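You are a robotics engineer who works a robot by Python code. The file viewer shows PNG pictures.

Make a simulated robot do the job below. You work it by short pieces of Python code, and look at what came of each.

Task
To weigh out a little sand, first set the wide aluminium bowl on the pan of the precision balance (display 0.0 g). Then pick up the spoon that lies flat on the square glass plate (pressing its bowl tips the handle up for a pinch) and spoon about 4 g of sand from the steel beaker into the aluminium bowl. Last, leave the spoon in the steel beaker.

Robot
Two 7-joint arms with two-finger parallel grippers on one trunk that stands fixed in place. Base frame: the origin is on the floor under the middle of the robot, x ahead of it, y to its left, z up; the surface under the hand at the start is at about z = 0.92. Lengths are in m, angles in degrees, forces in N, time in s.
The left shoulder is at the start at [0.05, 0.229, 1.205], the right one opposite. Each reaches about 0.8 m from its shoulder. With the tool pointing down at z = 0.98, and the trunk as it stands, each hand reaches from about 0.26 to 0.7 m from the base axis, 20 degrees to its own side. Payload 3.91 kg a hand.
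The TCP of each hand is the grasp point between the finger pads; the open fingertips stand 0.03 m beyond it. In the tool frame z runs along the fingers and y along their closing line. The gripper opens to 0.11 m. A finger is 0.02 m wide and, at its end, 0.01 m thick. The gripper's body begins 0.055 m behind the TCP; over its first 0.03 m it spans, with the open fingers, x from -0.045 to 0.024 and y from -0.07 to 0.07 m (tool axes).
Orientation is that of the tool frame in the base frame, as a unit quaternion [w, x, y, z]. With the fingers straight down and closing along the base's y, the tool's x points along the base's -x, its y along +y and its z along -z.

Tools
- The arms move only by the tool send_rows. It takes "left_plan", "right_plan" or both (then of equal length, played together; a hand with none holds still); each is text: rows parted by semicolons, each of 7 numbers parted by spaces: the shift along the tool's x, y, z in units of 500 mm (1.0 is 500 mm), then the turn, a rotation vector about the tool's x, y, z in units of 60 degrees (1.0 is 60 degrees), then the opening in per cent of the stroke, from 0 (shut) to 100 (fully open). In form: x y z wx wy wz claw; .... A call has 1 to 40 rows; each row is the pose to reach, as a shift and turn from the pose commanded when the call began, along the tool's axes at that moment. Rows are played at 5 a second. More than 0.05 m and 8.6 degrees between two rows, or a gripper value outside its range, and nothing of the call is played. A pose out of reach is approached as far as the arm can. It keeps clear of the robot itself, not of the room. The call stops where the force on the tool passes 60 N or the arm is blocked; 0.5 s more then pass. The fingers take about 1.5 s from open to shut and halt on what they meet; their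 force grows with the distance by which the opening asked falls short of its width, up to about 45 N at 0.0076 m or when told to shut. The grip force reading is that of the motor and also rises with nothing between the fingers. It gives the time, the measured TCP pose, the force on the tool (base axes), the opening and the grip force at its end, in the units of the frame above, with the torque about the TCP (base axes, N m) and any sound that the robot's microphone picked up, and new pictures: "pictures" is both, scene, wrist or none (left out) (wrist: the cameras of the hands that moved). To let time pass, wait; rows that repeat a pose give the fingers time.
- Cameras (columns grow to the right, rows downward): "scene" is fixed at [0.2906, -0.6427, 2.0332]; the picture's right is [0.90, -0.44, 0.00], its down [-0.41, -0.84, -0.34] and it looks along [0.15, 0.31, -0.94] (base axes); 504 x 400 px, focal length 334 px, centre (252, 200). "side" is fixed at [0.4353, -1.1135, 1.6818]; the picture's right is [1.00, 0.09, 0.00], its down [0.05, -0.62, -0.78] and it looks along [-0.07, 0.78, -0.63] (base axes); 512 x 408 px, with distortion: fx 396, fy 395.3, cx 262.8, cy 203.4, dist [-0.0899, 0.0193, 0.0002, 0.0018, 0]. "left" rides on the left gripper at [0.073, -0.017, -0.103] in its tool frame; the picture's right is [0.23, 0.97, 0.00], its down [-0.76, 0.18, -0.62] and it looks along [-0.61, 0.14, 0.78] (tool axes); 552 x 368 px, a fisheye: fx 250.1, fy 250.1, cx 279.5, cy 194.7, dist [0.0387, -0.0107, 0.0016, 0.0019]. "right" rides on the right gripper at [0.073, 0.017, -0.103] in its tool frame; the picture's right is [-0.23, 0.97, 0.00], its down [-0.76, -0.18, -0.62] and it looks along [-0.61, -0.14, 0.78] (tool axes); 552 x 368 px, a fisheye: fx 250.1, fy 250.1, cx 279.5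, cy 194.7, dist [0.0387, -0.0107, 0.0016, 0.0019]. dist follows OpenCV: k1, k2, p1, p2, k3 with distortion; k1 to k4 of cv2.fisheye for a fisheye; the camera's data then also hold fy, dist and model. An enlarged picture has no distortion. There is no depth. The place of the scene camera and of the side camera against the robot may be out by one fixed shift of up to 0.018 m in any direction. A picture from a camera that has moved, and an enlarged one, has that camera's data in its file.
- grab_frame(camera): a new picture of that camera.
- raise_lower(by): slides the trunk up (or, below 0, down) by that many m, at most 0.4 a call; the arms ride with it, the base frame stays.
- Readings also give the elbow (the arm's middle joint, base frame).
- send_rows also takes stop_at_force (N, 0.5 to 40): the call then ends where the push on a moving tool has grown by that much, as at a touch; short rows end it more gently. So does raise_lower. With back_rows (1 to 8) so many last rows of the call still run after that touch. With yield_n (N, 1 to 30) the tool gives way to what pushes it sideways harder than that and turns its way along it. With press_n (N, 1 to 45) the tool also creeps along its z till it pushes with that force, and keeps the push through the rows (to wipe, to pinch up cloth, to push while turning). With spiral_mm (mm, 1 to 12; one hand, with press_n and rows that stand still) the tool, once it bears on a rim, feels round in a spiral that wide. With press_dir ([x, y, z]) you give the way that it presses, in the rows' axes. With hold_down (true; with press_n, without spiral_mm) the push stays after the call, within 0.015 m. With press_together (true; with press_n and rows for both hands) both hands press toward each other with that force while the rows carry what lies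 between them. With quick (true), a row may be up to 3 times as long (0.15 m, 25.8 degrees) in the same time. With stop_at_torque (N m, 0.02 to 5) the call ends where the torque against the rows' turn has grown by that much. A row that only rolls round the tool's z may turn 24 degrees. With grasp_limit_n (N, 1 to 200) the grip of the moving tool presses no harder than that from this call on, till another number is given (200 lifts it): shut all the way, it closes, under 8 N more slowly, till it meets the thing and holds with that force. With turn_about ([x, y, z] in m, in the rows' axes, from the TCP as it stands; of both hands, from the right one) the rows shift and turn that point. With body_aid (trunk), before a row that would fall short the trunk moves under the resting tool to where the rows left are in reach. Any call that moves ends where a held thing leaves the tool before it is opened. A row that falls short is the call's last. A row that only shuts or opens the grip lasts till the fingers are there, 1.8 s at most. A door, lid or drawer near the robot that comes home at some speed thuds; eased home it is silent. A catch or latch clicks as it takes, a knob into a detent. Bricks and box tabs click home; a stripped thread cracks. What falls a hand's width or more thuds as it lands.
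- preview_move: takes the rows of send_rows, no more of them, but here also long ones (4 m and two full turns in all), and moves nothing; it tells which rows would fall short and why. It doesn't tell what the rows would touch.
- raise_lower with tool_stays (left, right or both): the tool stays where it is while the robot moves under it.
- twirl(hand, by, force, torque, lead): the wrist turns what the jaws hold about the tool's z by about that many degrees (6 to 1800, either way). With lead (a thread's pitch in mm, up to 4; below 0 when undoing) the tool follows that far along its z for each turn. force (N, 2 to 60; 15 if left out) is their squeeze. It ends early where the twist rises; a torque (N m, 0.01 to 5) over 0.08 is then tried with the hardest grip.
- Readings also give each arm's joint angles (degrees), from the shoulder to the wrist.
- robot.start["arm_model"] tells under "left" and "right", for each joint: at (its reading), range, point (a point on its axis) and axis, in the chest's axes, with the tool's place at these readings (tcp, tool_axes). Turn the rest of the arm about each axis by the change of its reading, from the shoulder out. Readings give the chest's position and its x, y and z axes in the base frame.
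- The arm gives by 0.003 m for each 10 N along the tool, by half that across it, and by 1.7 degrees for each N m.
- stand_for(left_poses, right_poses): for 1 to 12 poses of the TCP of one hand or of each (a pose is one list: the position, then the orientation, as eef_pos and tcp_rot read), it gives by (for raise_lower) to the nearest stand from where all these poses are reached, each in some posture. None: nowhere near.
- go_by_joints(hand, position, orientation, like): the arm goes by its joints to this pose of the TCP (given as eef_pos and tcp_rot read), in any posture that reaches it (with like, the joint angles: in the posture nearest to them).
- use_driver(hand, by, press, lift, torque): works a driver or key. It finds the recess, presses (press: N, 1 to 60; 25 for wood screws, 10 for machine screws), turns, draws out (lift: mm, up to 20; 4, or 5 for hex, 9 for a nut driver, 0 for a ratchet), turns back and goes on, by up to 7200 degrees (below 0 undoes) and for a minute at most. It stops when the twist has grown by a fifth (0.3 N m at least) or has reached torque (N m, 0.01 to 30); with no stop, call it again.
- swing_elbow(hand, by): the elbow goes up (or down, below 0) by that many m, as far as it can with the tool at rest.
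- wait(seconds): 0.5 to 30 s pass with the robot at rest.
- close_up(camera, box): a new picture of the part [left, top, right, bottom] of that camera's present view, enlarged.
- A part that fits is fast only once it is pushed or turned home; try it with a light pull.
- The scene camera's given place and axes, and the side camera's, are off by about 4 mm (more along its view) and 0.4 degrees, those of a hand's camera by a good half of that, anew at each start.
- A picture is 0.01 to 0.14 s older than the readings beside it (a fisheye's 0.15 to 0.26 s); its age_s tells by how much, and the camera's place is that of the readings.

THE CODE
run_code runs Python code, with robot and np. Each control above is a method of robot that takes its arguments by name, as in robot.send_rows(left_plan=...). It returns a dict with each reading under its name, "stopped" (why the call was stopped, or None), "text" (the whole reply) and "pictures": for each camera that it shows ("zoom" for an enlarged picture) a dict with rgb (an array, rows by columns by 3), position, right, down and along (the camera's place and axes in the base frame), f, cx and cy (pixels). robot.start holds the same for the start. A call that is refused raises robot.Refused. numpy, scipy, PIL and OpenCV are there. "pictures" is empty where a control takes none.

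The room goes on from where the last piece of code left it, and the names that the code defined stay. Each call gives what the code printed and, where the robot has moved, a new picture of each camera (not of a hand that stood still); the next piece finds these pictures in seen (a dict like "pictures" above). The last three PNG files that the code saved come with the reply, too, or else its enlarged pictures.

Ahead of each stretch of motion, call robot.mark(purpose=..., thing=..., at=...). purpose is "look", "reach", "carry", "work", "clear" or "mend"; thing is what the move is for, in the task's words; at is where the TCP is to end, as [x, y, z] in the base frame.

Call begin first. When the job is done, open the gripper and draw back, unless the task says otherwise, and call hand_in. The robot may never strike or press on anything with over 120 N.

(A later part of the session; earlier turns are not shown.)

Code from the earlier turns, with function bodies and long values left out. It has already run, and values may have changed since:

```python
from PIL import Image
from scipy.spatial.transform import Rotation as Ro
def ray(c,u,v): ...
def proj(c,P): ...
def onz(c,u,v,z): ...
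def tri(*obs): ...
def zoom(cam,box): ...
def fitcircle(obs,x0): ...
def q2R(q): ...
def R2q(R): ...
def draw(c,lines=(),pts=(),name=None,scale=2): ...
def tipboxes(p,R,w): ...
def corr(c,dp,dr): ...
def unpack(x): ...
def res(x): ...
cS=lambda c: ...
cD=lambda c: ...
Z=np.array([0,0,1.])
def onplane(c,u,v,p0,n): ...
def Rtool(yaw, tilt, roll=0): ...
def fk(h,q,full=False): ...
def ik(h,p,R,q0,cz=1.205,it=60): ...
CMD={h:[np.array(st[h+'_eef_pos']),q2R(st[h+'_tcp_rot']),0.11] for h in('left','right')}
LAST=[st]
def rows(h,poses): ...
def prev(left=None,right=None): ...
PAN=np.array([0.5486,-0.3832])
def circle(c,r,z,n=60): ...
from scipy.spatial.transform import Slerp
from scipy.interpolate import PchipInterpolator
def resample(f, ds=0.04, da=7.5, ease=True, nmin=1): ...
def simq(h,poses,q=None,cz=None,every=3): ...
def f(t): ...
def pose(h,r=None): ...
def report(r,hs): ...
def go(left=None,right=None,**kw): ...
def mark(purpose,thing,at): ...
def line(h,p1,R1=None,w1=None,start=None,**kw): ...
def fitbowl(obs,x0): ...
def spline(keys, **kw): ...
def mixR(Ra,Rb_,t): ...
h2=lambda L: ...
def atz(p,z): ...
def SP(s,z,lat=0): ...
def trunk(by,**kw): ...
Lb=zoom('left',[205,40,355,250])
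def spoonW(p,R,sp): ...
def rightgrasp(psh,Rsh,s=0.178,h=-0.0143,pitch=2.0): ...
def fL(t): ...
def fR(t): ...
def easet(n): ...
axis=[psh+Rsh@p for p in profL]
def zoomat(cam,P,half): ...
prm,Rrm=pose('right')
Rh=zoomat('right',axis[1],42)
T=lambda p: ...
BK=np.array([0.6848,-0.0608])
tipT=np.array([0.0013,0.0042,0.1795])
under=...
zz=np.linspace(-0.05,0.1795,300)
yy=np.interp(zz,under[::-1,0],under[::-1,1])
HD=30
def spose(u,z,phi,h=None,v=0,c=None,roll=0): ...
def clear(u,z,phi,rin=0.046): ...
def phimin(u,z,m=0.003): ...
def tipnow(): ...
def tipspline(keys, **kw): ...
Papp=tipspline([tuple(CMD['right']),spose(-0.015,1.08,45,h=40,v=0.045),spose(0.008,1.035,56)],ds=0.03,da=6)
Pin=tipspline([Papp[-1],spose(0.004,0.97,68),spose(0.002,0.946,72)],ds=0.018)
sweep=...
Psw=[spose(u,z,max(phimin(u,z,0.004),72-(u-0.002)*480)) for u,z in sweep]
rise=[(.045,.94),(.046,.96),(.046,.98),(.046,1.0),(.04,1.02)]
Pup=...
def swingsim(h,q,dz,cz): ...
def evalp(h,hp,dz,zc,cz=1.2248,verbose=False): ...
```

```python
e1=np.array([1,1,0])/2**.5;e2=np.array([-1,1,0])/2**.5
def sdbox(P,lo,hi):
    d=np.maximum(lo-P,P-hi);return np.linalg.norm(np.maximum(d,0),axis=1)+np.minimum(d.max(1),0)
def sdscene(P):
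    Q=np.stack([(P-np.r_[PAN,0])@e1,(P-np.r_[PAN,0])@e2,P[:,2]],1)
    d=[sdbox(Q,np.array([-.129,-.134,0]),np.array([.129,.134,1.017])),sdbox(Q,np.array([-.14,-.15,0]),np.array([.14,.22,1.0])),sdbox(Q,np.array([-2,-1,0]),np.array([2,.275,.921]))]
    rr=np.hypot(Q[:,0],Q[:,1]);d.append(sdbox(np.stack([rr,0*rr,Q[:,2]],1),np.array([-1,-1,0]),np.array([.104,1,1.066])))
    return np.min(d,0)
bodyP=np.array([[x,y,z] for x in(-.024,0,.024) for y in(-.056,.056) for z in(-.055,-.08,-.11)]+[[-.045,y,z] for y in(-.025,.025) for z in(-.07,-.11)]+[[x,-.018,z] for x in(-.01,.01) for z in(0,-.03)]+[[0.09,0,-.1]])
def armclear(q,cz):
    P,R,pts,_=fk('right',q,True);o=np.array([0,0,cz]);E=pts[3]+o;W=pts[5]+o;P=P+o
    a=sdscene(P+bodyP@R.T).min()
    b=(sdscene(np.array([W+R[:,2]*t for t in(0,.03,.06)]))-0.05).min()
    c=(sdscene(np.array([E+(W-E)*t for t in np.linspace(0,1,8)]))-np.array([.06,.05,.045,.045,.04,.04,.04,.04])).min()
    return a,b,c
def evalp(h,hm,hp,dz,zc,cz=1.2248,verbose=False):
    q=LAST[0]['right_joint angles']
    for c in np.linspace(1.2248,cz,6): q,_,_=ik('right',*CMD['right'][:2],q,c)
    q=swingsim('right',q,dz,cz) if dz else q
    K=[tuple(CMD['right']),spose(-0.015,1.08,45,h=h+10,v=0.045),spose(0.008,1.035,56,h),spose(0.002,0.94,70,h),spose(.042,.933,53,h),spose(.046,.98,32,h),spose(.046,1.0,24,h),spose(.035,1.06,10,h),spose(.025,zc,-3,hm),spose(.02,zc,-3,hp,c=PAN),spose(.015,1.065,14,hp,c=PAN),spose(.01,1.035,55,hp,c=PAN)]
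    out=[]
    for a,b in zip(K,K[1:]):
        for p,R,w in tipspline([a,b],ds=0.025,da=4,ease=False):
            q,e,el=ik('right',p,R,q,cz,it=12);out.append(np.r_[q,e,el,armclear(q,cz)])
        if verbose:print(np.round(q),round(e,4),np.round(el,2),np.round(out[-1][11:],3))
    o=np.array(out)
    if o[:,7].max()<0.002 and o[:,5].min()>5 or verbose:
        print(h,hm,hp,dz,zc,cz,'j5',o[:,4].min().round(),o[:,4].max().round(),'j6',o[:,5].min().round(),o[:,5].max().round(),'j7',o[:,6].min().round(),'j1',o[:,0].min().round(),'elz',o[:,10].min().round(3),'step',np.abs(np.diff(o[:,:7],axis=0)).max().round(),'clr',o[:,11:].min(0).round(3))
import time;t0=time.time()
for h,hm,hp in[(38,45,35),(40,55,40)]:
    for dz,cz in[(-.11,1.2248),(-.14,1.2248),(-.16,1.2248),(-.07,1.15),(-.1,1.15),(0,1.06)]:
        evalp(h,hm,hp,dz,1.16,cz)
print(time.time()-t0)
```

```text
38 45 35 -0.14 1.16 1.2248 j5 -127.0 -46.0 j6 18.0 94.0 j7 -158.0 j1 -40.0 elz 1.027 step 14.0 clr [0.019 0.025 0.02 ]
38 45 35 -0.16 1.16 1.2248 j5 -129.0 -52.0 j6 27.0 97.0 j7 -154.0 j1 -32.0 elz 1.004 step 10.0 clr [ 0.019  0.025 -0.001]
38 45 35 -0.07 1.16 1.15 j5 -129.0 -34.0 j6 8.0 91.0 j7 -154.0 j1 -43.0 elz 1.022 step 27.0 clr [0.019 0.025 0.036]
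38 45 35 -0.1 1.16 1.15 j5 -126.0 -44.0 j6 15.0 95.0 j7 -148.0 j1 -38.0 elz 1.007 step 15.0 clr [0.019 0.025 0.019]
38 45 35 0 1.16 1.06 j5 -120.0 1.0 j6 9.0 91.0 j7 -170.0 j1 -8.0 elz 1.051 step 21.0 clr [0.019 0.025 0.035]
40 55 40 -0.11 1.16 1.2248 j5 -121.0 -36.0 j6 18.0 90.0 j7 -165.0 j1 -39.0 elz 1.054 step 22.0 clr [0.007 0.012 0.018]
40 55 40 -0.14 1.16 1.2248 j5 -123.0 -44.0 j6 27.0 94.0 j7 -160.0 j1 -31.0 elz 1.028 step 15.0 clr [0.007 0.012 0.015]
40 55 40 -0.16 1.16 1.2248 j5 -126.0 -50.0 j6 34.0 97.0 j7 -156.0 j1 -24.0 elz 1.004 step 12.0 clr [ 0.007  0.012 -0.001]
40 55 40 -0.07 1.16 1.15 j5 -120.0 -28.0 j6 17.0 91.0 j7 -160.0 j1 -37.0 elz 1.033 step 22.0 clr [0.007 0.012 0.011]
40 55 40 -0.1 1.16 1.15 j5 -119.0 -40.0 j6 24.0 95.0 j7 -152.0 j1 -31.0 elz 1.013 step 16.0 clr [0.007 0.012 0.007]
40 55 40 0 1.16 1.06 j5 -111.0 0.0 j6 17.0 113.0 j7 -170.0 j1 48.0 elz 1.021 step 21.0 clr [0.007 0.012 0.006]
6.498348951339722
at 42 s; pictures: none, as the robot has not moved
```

```python
def evalp(h,hm,hp,dz,zc,cz=1.2248,pc=5,verbose=False):
    q=LAST[0]['right_joint angles']
    for c in np.linspace(1.2248,cz,6): q,_,_=ik('right',*CMD['right'][:2],q,c)
    q=swingsim('right',q,dz,cz) if dz else q
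    K=[tuple(CMD['right']),spose(-0.015,1.08,45,h=h+10,v=0.045),spose(0.008,1.035,56,h),spose(0.002,0.94,70,h),spose(.042,.933,53,h),spose(.046,.98,32,h),spose(.046,1.0,23,h),spose(.035,1.05,14,h),spose(.025,zc-.02,pc+2,(h+hm)/2),spose(.02,zc,pc,hm,c=BK*.75+PAN*.25),spose(.02,zc,pc,hp,c=PAN),spose(.015,1.065,16,hp,c=PAN),spose(.01,1.035,55,hp,c=PAN)]
    out=[]
    for a,b in zip(K,K[1:]):
        for p,R,w in tipspline([a,b],ds=0.025,da=4,ease=False):
            q,e,el=ik('right',p,R,q,cz,it=12);out.append(np.r_[q,e,el,armclear(q,cz)])
        if verbose:print(np.round(q),round(e,4),np.round(el,2),np.round(out[-1][11:],3))
    o=np.array(out)
    if o[:,7].max()<0.002 and o[:,5].min()>5 or verbose:
        print(h,hm,hp,dz,zc,cz,'j5',o[:,4].min().round(),o[:,4].max().round(),'j6',o[:,5].min().round(),o[:,5].max().round(),'j7',o[:,6].min().round(),'j1',o[:,0].min().round(),'elz',o[:,10].min().round(3),'step',np.abs(np.diff(o[:,:7],axis=0)).max().round(),'clr',o[:,11:].min(0).round(3))
for h,hm,hp in[(35,42,35),(38,45,40)]:
    for dz,cz in[(-.08,1.2248),(-.11,1.2248),(-.14,1.2248),(-.16,1.2248),(0,1.12),(0,1.08)]:
        evalp(h,hm,hp,dz,1.14,cz)
evalp(36,44,38,-.14,1.14,verbose=True)
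```

```text
35 42 35 -0.11 1.14 1.2248 j5 -139.0 -33.0 j6 10.0 91.0 j7 -159.0 j1 -52.0 elz 1.06 step 27.0 clr [0.02  0.047 0.05 ]
35 42 35 -0.14 1.14 1.2248 j5 -136.0 -49.0 j6 19.0 95.0 j7 -152.0 j1 -41.0 elz 1.03 step 16.0 clr [0.02  0.047 0.019]
35 42 35 -0.16 1.14 1.2248 j5 -135.0 -56.0 j6 29.0 98.0 j7 -147.0 j1 -31.0 elz 1.009 step 11.0 clr [ 0.02   0.047 -0.001]
35 42 35 0 1.14 1.12 j5 -136.0 -15.0 j6 10.0 101.0 j7 -162.0 j1 75.0 elz 1.107 step 28.0 clr [0.02  0.047 0.063]
35 42 35 0 1.14 1.08 j5 -127.0 -23.0 j6 17.0 105.0 j7 -151.0 j1 86.0 elz 1.079 step 16.0 clr [0.02  0.047 0.06 ]
38 45 40 -0.08 1.14 1.2248 j5 -131.0 -23.0 j6 10.0 87.0 j7 -169.0 j1 -48.0 elz 1.089 step 26.0 clr [0.019 0.038 0.054]
38 45 40 -0.11 1.14 1.2248 j5 -128.0 -38.0 j6 17.0 91.0 j7 -160.0 j1 -40.0 elz 1.062 step 17.0 clr [0.019 0.038 0.05 ]
38 45 40 -0.14 1.14 1.2248 j5 -127.0 -49.0 j6 27.0 94.0 j7 -154.0 j1 -30.0 elz 1.031 step 11.0 clr [0.019 0.038 0.02 ]
38 45 40 -0.16 1.14 1.2248 j5 -129.0 -56.0 j6 36.0 97.0 j7 -150.0 j1 -21.0 elz 1.011 step 9.0 clr [ 0.019  0.038 -0.001]
38 45 40 0 1.14 1.12 j5 -125.0 -6.0 j6 12.0 106.0 j7 -170.0 j1 64.0 elz 1.106 step 21.0 clr [0.019 0.038 0.054]
38 45 40 0 1.14 1.08 j5 -117.0 -14.0 j6 19.0 109.0 j7 -159.0 j1 74.0 elz 1.08 step 14.0 clr [0.019 0.038 0.051]
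[  67.   33.  -34.   99. -110.   89.  -87.] 0.0 [ 0.3  -0.39  1.14] [0.156 0.196 0.074]
[  75.   23.  -43.   82. -119.   93.  -83.] 0.0 [ 0.33 -0.34  1.17] [0.162 0.203 0.092]
[  77.   14.  -50.   62. -121.   94.  -89.] 0.0 [ 0.35 -0.29  1.17] [0.136 0.178 0.096]
[  64.   23.  -47.   81. -125.   78.  -85.] 0.0 [ 0.32 -0.34  1.11] [0.081 0.119 0.05 ]
[  47.   35.  -39.  101. -129.   57.  -83.] 0.0 [ 0.25 -0.4   1.06] [0.037 0.069 0.034]
[  39.   38.  -36.  104. -132.   45.  -84.] 0.0 [ 0.22 -0.41  1.04] [0.019 0.049 0.029]
[  33.   41.  -32.  110. -133.   37.  -83.] 0.0 [ 0.2  -0.42  1.03] [0.032 0.046 0.033]
[  36.   47.  -32.  110. -118.   29.  -91.] 0.0 [ 0.19 -0.45  1.06] [0.047 0.054 0.063]
[  26.   62.  -21.  109.  -70.   26. -130.] 0.0 [ 0.13 -0.5   1.1 ] [0.034 0.047 0.071]
[ -22.   58.   44.   96.  -47.   59. -154.] 0.0 [ 0.01 -0.5   1.08] [0.088 0.159 0.099]
[ -27.   61.   43.   96.  -53.   59. -152.] 0.0 [ 0.   -0.51  1.1 ] [0.066 0.147 0.118]
[ -36.   98.   49.   92.  -65.   72. -120.] 0.0 [ 0.1  -0.53  1.27] [0.104 0.18  0.248]
36 44 38 -0.14 1.14 1.2248 j5 -133.0 -47.0 j6 23.0 94.0 j7 -154.0 j1 -36.0 elz 1.03 step 14.0 clr [0.019 0.046 0.019]
at 42 s; pictures: none, as the robot has not moved
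```

```python
HD=37
def simkeys(K,q,cz,verbose=True):
    out=[]
    for a,b in zip(K,K[1:]):
        for p,R,w in tipspline([a,b],ds=0.02,da=3,ease=False):
            q,e,el=ik('right',p,R,q,cz,it=15);out.append(np.r_[q,e,el,armclear(q,cz)])
        if verbose:print(np.round(q),round(e,4),np.round(el,2),np.round(out[-1][11:],3))
    o=np.array(out)
    print('j5',o[:,4].min().round(),o[:,4].max().round(),'j6',o[:,5].min().round(),o[:,5].max().round(),'j7',o[:,6].min().round(),'j1',o[:,0].min().round(),'err',o[:,7].max().round(4),'step',np.abs(np.diff(o[:,:7],axis=0)).max().round(),'clr',o[:,11:].min(0).round(3))
    return q
DZ=0.145
Kapp=[tuple(CMD['right']),spose(-0.012,1.105,52,h=48,v=0.055),spose(0.004,0.952+DZ,68)]
q=simkeys(Kapp,LAST[0]['right_joint angles'],1.2248)
cyc=[spose(0.004,.952,68),spose(.042,.933,53),spose(.046,.98,32),spose(.046,1.0,23),spose(.035,1.05,14),spose(.025,1.13,6,40),spose(.02,1.155,4,44,c=BK*.75+PAN*.25),spose(.02,1.14,4,32,c=PAN),spose(.015,1.065,16,30,c=PAN),spose(.01,1.035,55,30,c=PAN),spose(0,1.09,45,33,c=BK*.3+PAN*.7),spose(0.005,1.05,52),spose(0.004,.952,68)]
q=simkeys(cyc,q,1.2248-DZ);q=simkeys(cyc,q,1.2248-DZ,False);q=simkeys(cyc,q,1.2248-DZ,False)
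Papp=tipspline(Kapp,ds=0.03,da=6)
print(prev(right=Papp+[(p+[0,0,DZ],R,w) for p,R,w in cyc]))
Lq=zoom('left',[250,100,552,368])
```

```text
[105.  40. -80.  89. -81.  71. -87.] 0.0 [ 0.29 -0.41  1.29] [0.206 0.249 0.214]
[111.  15. -86.  48. -80.  88. -92.] 0.0 [ 0.33 -0.29  1.33] [0.254 0.301 0.236]
j5 -81.0 -70.0 j6 34.0 88.0 j7 -119.0 j1 74.0 err 0.0 step 8.0 clr [0.122 0.14  0.134]
[104.  30. -85.  73. -87.  68. -81.] 0.0 [ 0.32 -0.36  1.15] [0.081 0.119 0.079]
[  98.   47.  -84.   98. -101.   45.  -69.] 0.0 [ 0.27 -0.44  1.11] [0.037 0.066 0.068]
[  93.   53.  -83.  105. -111.   35.  -63.] 0.0 [ 0.25 -0.46  1.09] [0.019 0.046 0.053]
[  90.   58.  -80.  110. -120.   28.  -56.] 0.0 [ 0.23 -0.48  1.08] [0.031 0.042 0.056]
[  94.   61.  -79.  109. -110.   21.  -64.] 0.0 [ 0.22 -0.49  1.09] [0.05  0.058 0.071]
[  89.   75.  -70.  107.  -57.   24. -117.] 0.0 [ 0.15 -0.52  1.08] [0.045 0.057 0.079]
[  88.  109.  -74.  105.  -20.   40. -153.] 0.0 [-0.04 -0.53  1.09] [0.086 0.156 0.111]
[  79.  111.  -67.  107.  -32.   41. -142.] 0.0 [-0.04 -0.53  1.11] [0.066 0.145 0.129]
[  88.   64.  -33.   83.  -91.  111. -101.] 0.0 [ 0.19 -0.5   1.09] [0.104 0.18  0.112]
[ 89.  59. -31.  89. -89. 103. -93.] 0.0 [ 0.22 -0.49  1.09] [0.135 0.194 0.112]
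[  98.   23.  -48.   69. -105.   97.  -85.] 0.0 [ 0.34 -0.34  1.13] [0.157 0.198 0.065]
[  99.   11.  -56.   48. -108.  100.  -92.] 0.0 [ 0.35 -0.27  1.14] [0.14  0.179 0.079]
j5 -120.0 -20.0 j6 19.0 111.0 j7 -153.0 j1 65.0 err 0.0002 step 12.0 clr [0.019 0.042 0.052]
j5 -121.0 -47.0 j6 38.0 98.0 j7 -121.0 j1 -64.0 err 0.0754 step 21.0 clr [ 0.019  0.042 -0.037]
j5 -162.0 -74.0 j6 -66.0 71.0 j7 -82.0 j1 -64.0 err 0.217 step 15.0 clr [0.019 0.026 0.06 ]
every row is in reach
at 42 s; pictures: scene, side, 136_zoom.png
```

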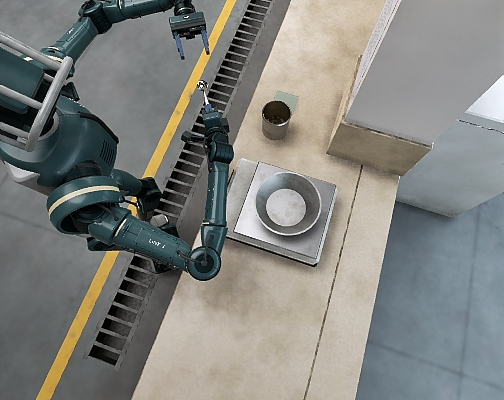

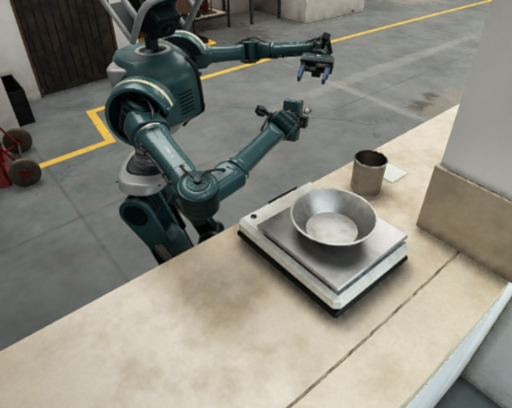

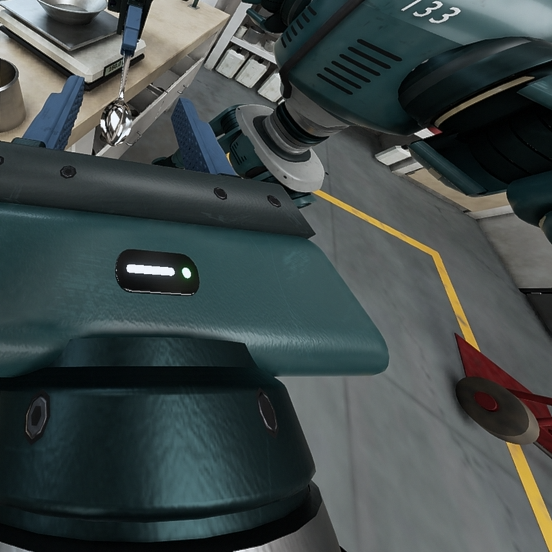

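```python
mark('carry','spoon',spose(0.004,0.952,68)[0])
r=go(right=Papp);tn=tipnow();print(tn)
assert abs(tn['u']-0.004)<0.005 and abs(tn['v'])<0.005 and not r['stopped']
r=trunk(-DZ);print(tipnow())
outl=np.array([[.0013,.0042,.1795],[-.0034,.0045,.1785],[-.0097,.0048,.1728],[-.0145,.0052,.1648],[-.0179,.0058,.1541],[-.0182,.0063,.1425],[-.0146,.007,.1304],[-.0077,.0074,.1215],[.0008,.0076,.117],[.0104,.0074,.1219],[.017,.0069,.1309],[.0201,.0063,.1431],[.0195,.0057,.1558],[.0156,.0051,.1672],[.0095,.0046,.176],[.0013,.0042,.1795]])
def spoonlines():
    p,R=pose('right');return [p+outl@R.T]+tipboxes(p,R,0.003)
def lookbeaker():
    global Sb,Db,Lb
    Sb=cS(zoom('scene',[245,92,305,142]));Db=cD(zoom('side',[325,120,415,200]));Lb=zoomat('left',np.r_[BK,1.0],62)
    L=spoonlines()+[circle(BK,.0526,1.0275)]
    sh=np.array([-0.0025,-0.001,0])
    draw(Sb,[np.array(l)+sh for l in L],name='a.png');draw(Db,[np.array(l)+sh for l in L],name='b.png');draw(Lb,L,name='c.png')
lookbeaker()
```

```text
t 45.3 stopped None chest [-0.0001, -0.0007, 1.226] {"right joints allow a turn about the tool's z of": [270.0, -80.0]}
right p [ 0.6327 -0.1032  1.2605] err mm [ 0.7 -1.  -1.4] deg [ 0.3   0.27 -0.05] F [-1.7, 0.6, 0.0] T [0.01, -0.01, 0.0] w 0.0026 gf 45.0 q [109.9, 15.4, -85.1, 48.2, -81.0, 88.4, -91.6] el [0.3353, -0.2899, 1.33]
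{'u': np.float64(0.0039), 'v': np.float64(-0.0001), 'z': np.float64(1.0956), 'phi': np.float64(68.0)}
t 47.6 stopped None chest [-0.0001, -0.0005, 1.0788] {}
left p [0.4984 0.1806 1.0448] err mm [1.  0.4 1.9] deg [-0.15  0.16  0.19] F [0.1, 0.2, -0.1] T [0.03, 0.01, 0.0] w 0.0703 gf 0.1 q [74.6, 50.7, -64.2, 76.5, -26.5, 82.1, -76.9] el [0.2538, 0.4561, 1.0316]
right p [ 0.6318 -0.1031  1.1173] err mm [-0.2 -0.9  0.4] deg [0.27 0.26 0.1 ] F [0.8, -0.4, -0.8] T [-0.02, 0.03, -0.02] w 0.0026 gf 45.2 q [110.8, 15.2, -86.4, 47.8, -79.6, 88.1, -91.9] el [0.3344, -0.2901, 1.19]
{'u': np.float64(0.0032), 'v': np.float64(0.0006), 'z': np.float64(0.9524), 'phi': np.float64(68.0)}
at 48 s; pictures: scene, right, left, side, a.png, b.png, c.png
```

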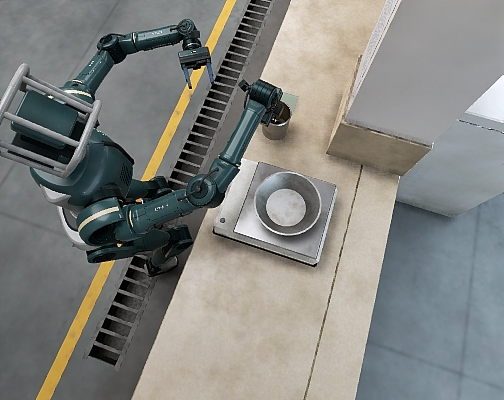

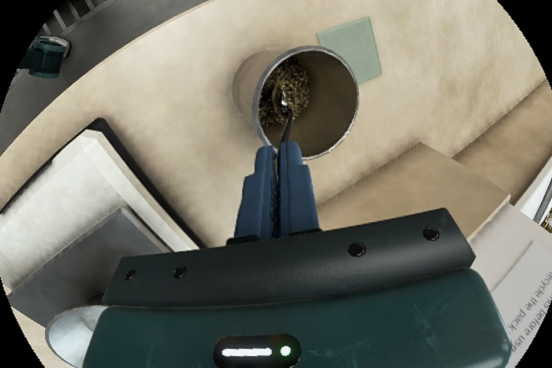

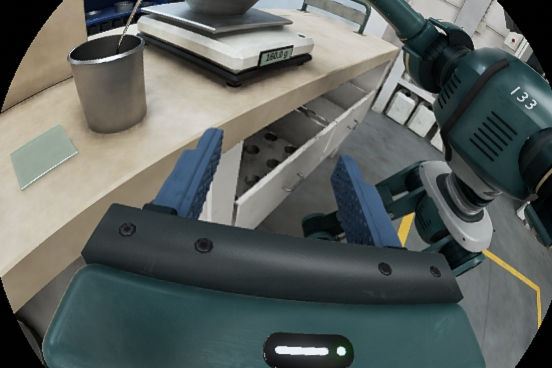

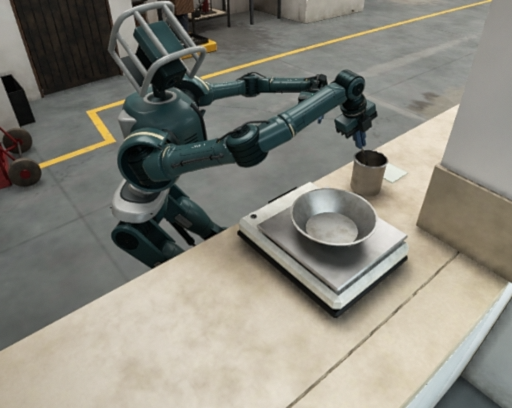

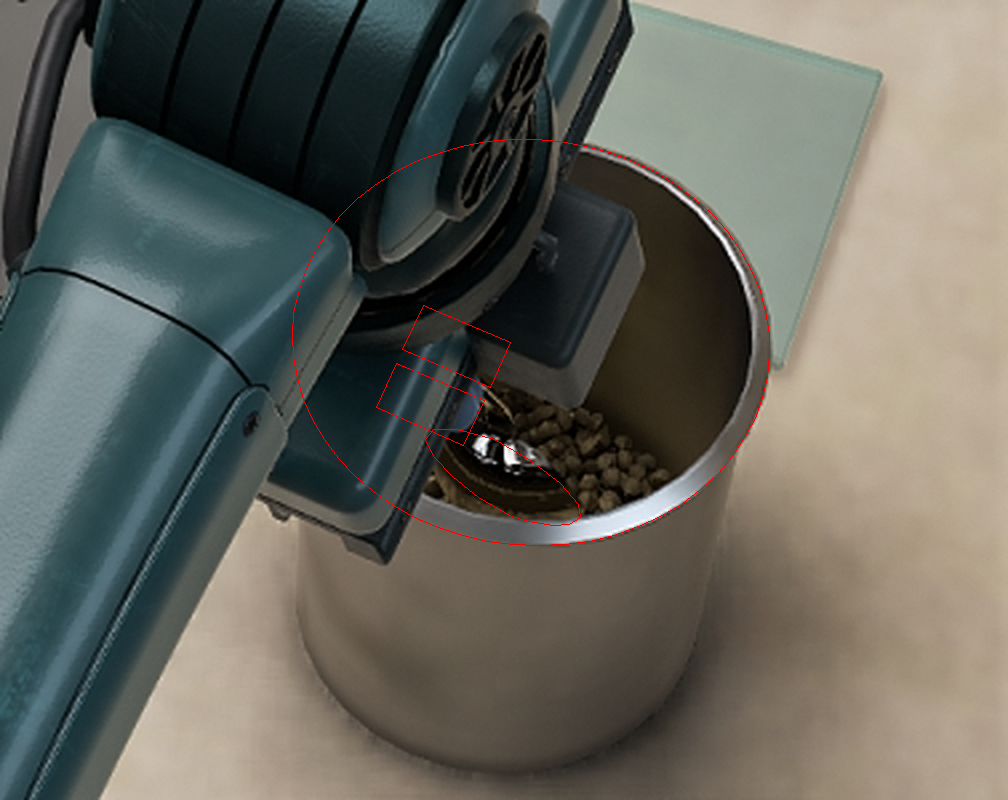

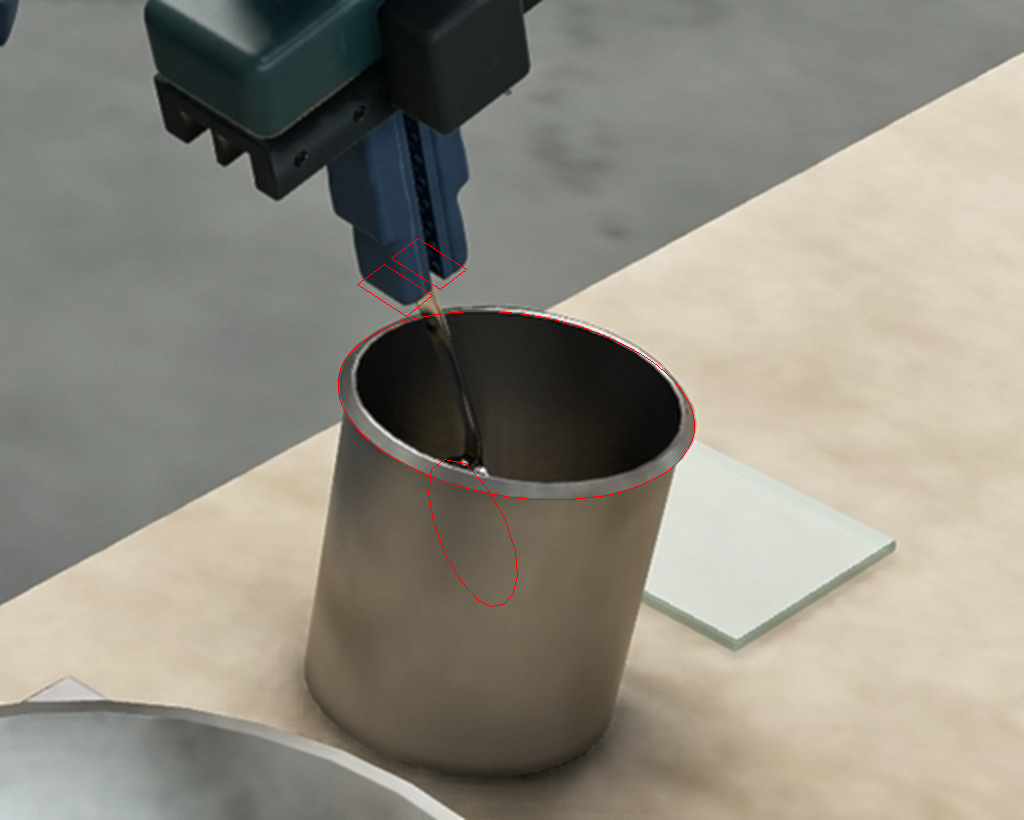

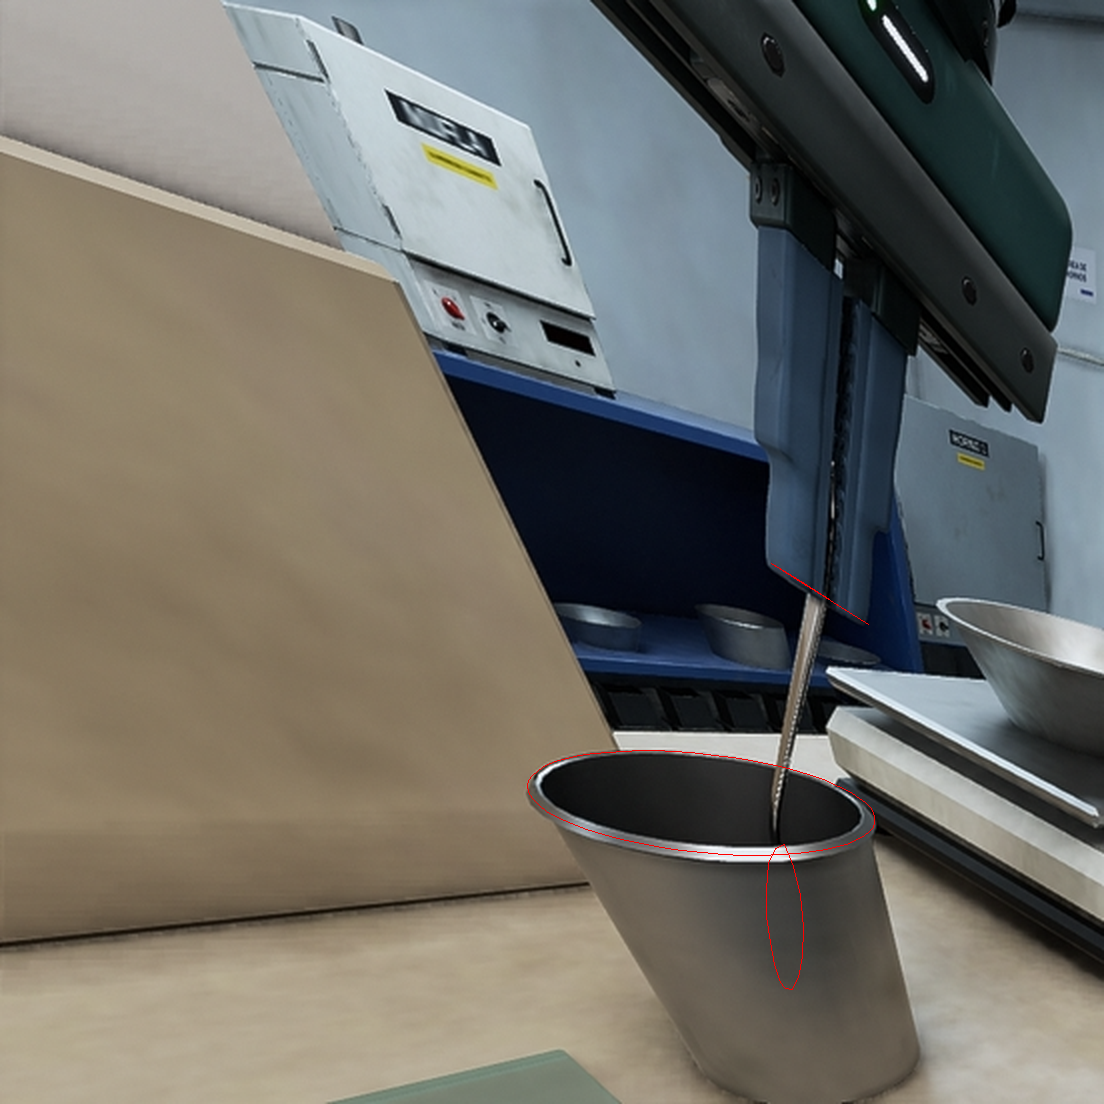

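```python
Rk=zoom('right',[232,35,362,165])
draw(Rk,spoonlines()+[circle(BK,.0526,1.0275),circle(BK,.048,1.03),circle(BK,.0455,.939)],name='a.png')
ref0=Rh
Rh2=zoomat('right',pose('right')[0]+pose('right')[1]@(Rrm.T@(axis[1]-prm)),42)
Image.fromarray(np.hstack([ref0['rgb'],Rh2['rgb']])).save('b.png')
```

```text
at 48 s; pictures: a.png, b.png
```

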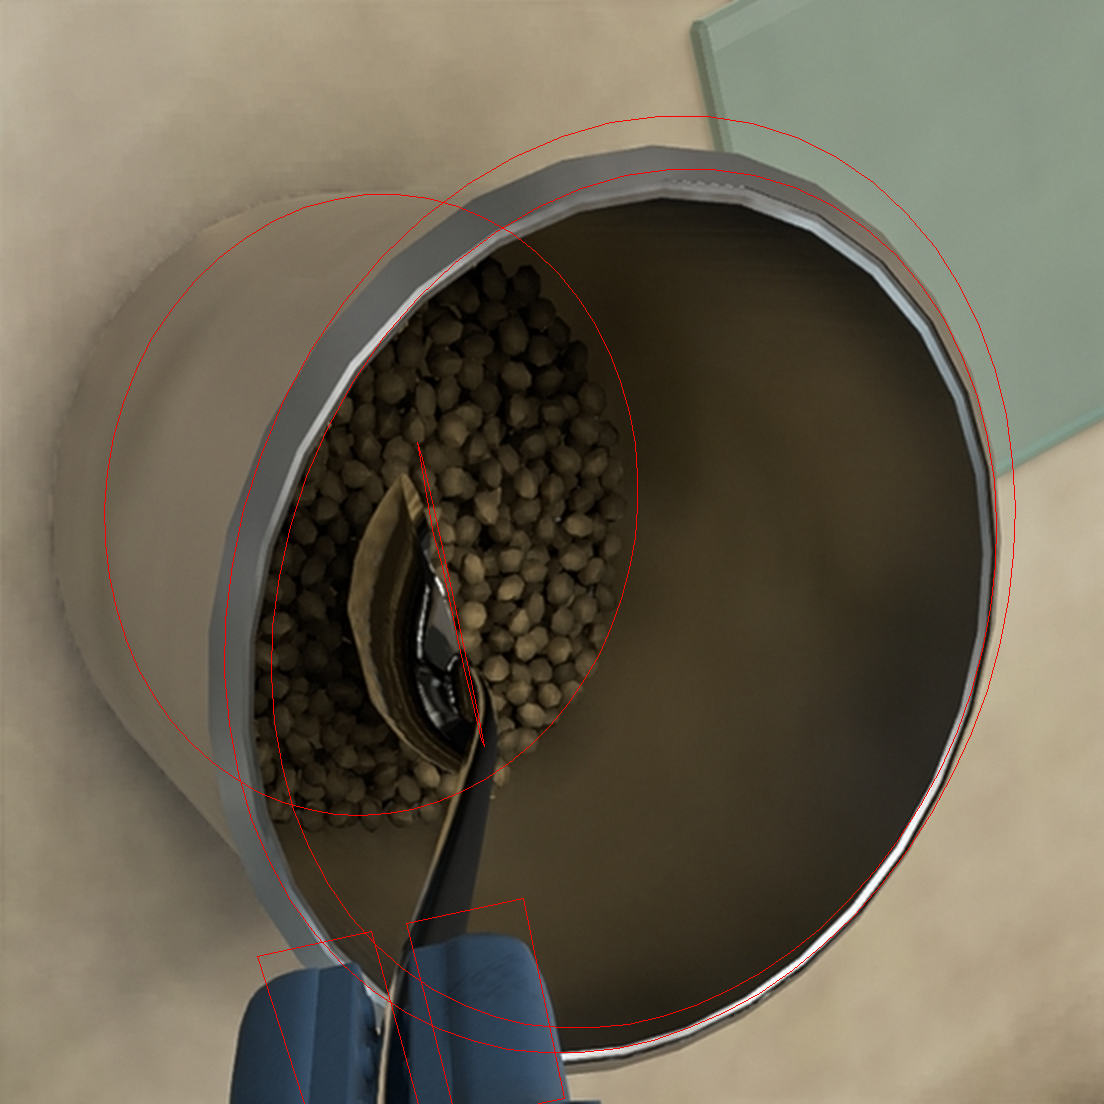

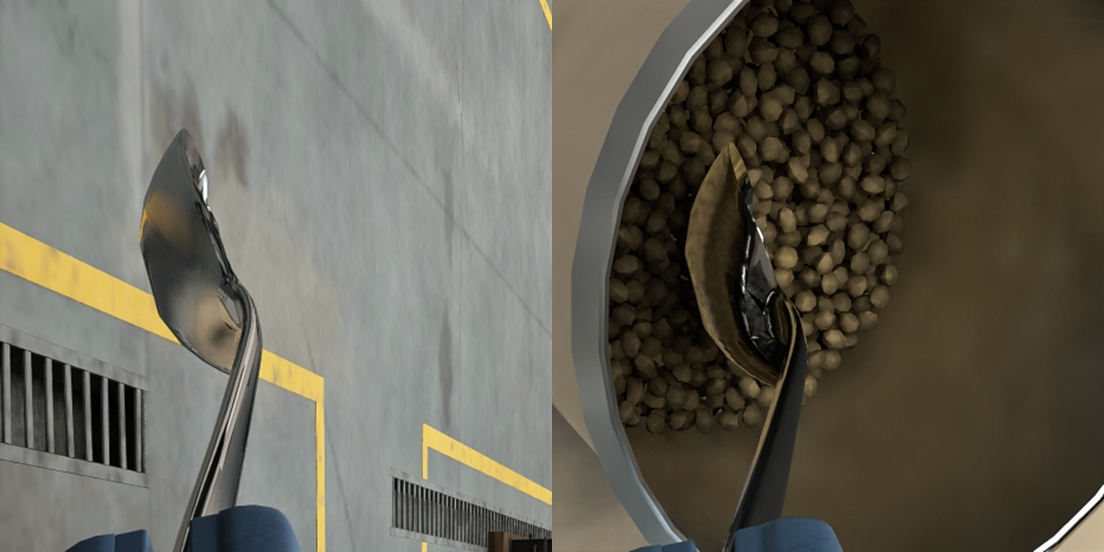

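```python
sweep=[(0.004,.947),(0.005,.942),(0.007,.9375),(0.010,.934),(0.014,.9318),(0.019,.9308),(0.024,.9305),(0.029,.9305),(0.033,.9308),(0.0365,.9315),(0.039,.9325),(0.041,.934)]
Psw=[spose(u,z,max(phimin(u,z,0.004),68-(u-0.004)*430)) for u,z in sweep]
mark('work','sand in the steel beaker',Psw[-1][0])
r=go(right=Psw,stop_at_force=8);print(tipnow())
lookbeaker()
Rk=zoom('right',[232,45,382,195]);draw(Rk,spoonlines()+[circle(BK,.0526,1.0275),circle(BK,.0455,.939)],name='c.png')
```

```text
t 50.4 stopped None chest [-0.0001, -0.0005, 1.0787] {"right joints allow a turn about the tool's z of": [250.0, -90.0]}
right p [ 0.6269 -0.1066  1.0724] err mm [-0.7 -1.1 -0.6] deg [ 0.22  0.33 -0.11] F [-1.0, -0.3, -0.3] T [-0.02, 0.02, -0.01] w 0.0026 gf 45.4 q [103.7, 30.9, -85.3, 75.2, -87.0, 66.8, -80.4] el [0.3202, -0.3706, 1.1465]
{'u': np.float64(0.0395), 'v': np.float64(0.0003), 'z': np.float64(0.9331), 'phi': np.float64(52.2)}
at 52 s; pictures: scene, right, side, a.png, b.png, c.png
```

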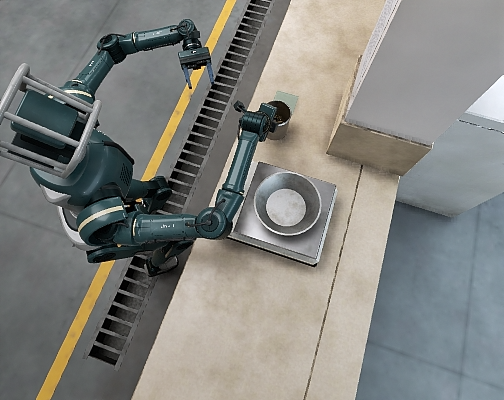

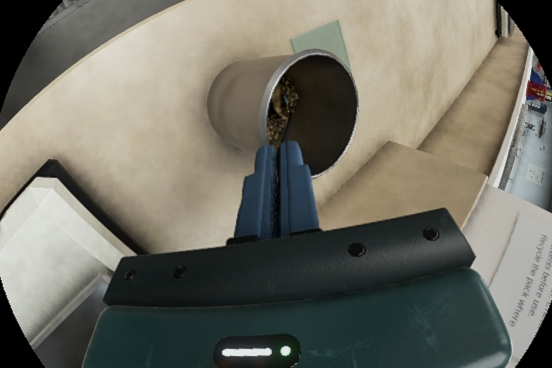

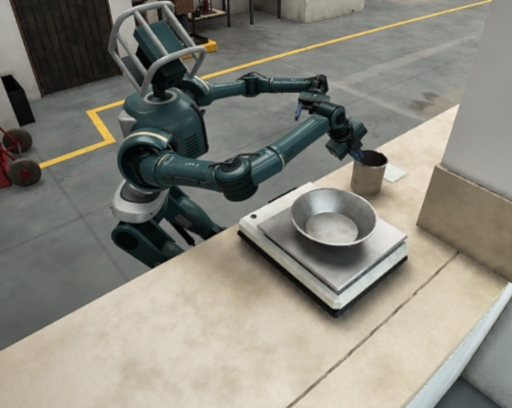

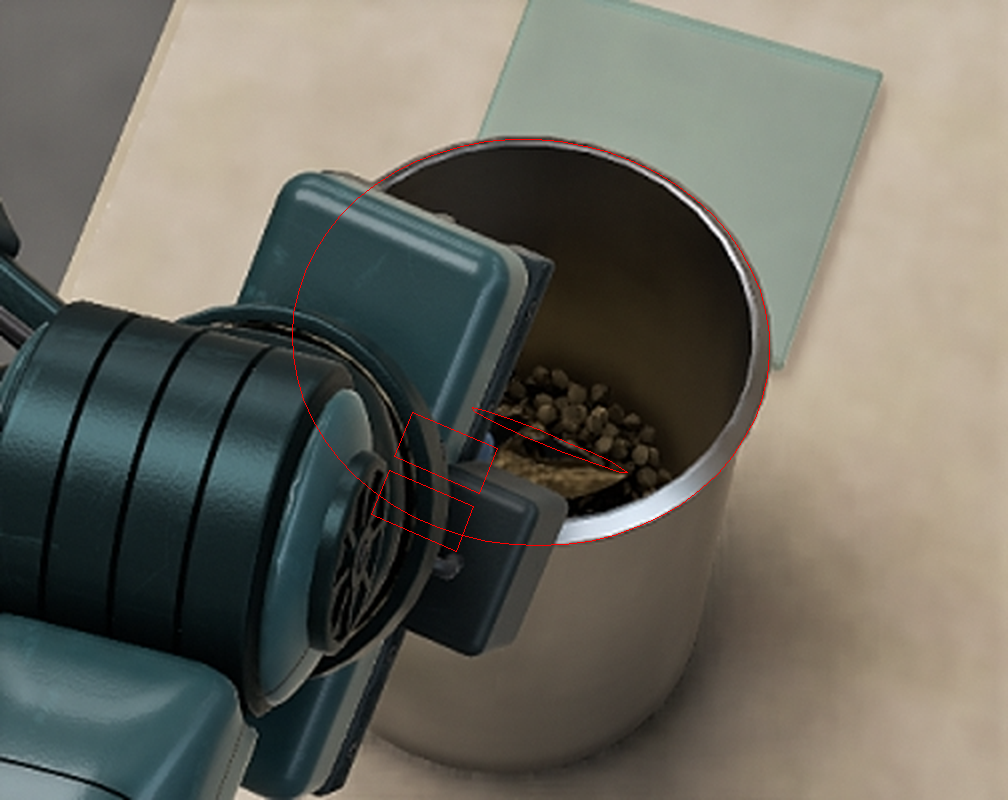

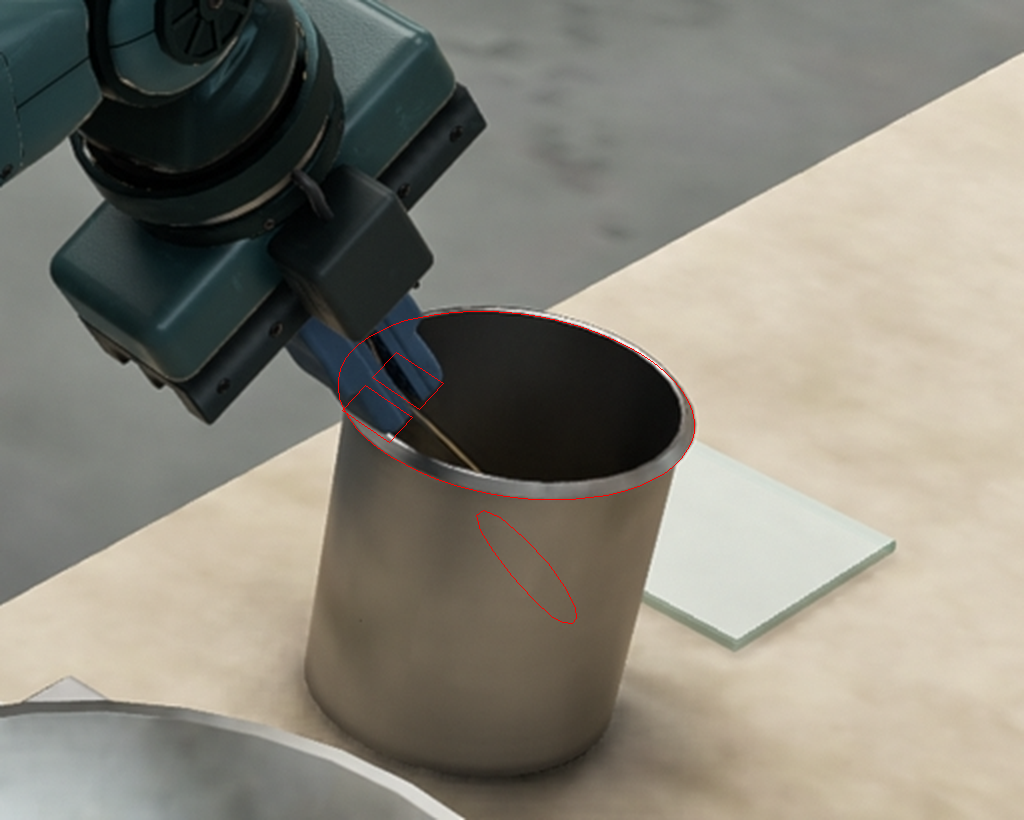

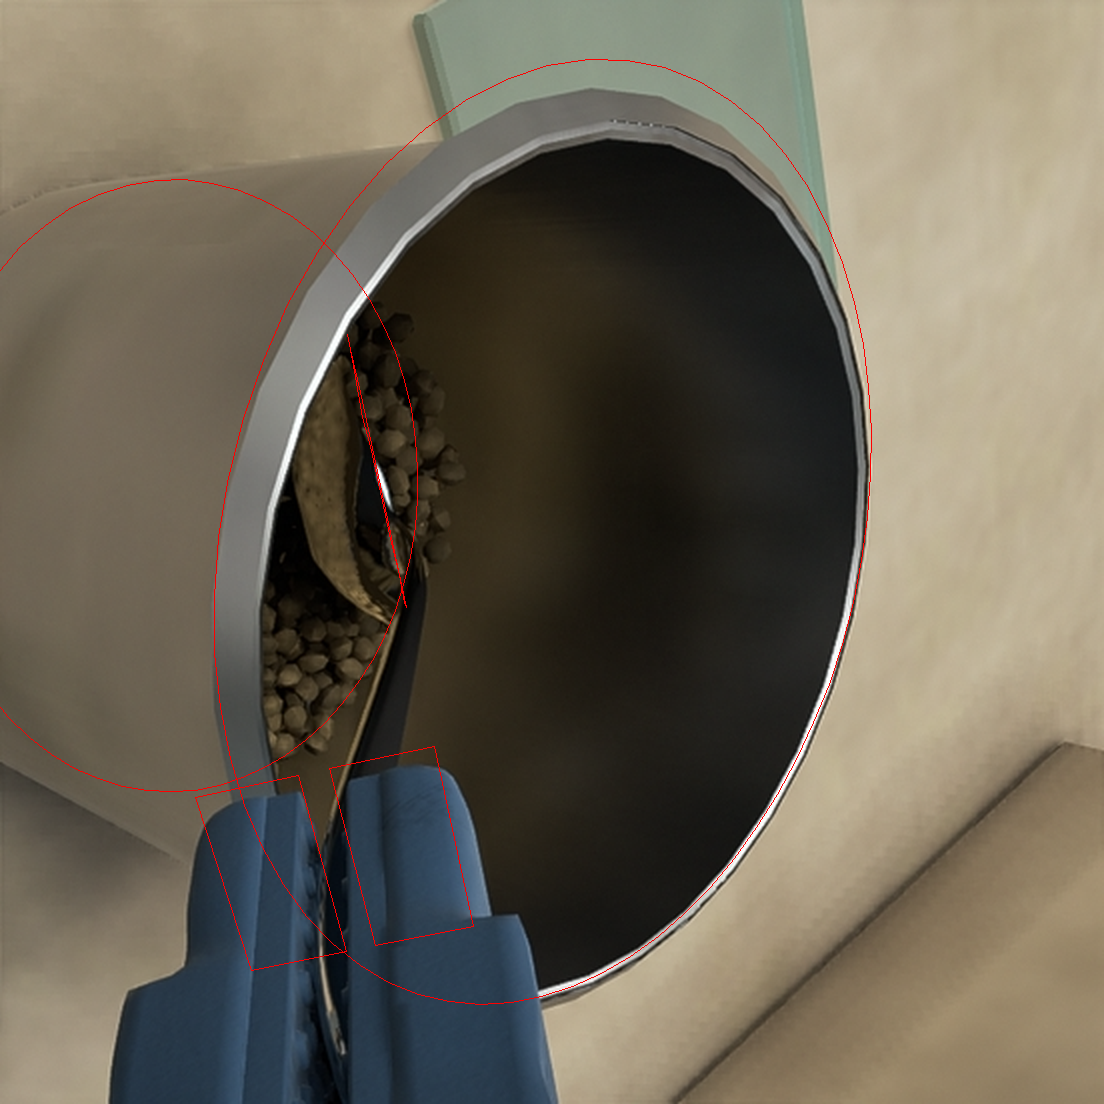

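```python
rise=[(.0435,.9355),(.0452,.9378),(.0457,.942),(.046,.948),(.046,.955),(.046,.962),(.0461,.969),(.0462,.976),(.0463,.983),(.0464,.990),(.0464,.997)]
Pup=[spose(u,z,max(phimin(u,z,0.0025),23)) for u,z in rise]+[spose(.046,1.004,21),spose(.044,1.011,19.3),spose(.041,1.018,17.7),spose(.038,1.026,16),spose(.035,1.034,14.3),spose(.033,1.041,13),spose(.032,1.045,12.3)]
def simrows(P,every=4):
    q=LAST[0]['right_joint angles'];cz=LAST[0]['chest position'][2];o=[]
    for i,(p,R,w) in enumerate(P):
        q,e,el=ik('right',p,R,q,cz);o.append(np.r_[q,e,armclear(q,cz)])
        if i%every==0 or i==len(P)-1:print(i,np.round(q),round(e,4),np.round(el,2),np.round(o[-1][8:],3))
    o=np.array(o);print('clr',o[:,8:].min(0).round(3),'step',np.abs(np.diff(o[:,:7],axis=0)).max().round(1));return o
o=simrows(Pup);t=prev(right=Pup);print(t)
assert o[:,8:].min()>0.01 and 'every row' in t
mark('work','sand in the steel beaker',Pup[-1][0])
r=go(right=Pup,stop_at_force=8);print(tipnow())
lookbeaker()
Rk=zoom('right',[242,55,332,145]);draw(Rk,name='c.png');draw(Sb,name='a.png')
```

```text
0 [103.  33. -85.  78. -88.  64. -79.] 0.0 [ 0.31 -0.38  1.14] [0.072 0.109 0.074]
4 [101.  39. -84.  87. -93.  56. -75.] 0.0 [ 0.3  -0.41  1.13] [0.057 0.091 0.073]
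8 [  96.   49.  -84.  100. -104.   42.  -67.] 0.0 [ 0.27 -0.45  1.11] [0.029 0.058 0.061]
12 [  91.   55.  -82.  107. -116.   31.  -59.] 0.0 [ 0.25 -0.47  1.09] [0.015 0.039 0.048]
16 [  88.   59.  -80.  111. -124.   27.  -53.] 0.0002 [ 0.23 -0.48  1.08] [0.018 0.034 0.048]
17 [  87.   59.  -79.  112. -125.   26.  -52.] 0.0001 [ 0.23 -0.48  1.07] [0.019 0.034 0.048]
clr [0.015 0.034 0.048] step 4.9
every row is in reach
t 58.2 stopped None chest [-0.0, -0.0006, 1.0788] {"right joints allow a turn about the tool's z of": [290.0, -170.0]}
right p [ 0.571  -0.1503  1.0793] err mm [ 0.6 -1.6  0.2] deg [0.13 0.34 0.06] F [0.7, -0.6, -0.4] T [-0.06, 0.07, 0.0] w 0.0026 gf 44.9 q [88.3, 59.1, -80.2, 111.4, -124.2, 25.5, -52.6] el [0.2277, -0.4851, 1.0787]
{'u': np.float64(0.0314), 'v': np.float64(-0.0013), 'z': np.float64(1.0446), 'phi': np.float64(12.5)}
at 58 s; pictures: scene, right, side, b.png, c.png, a.png
```

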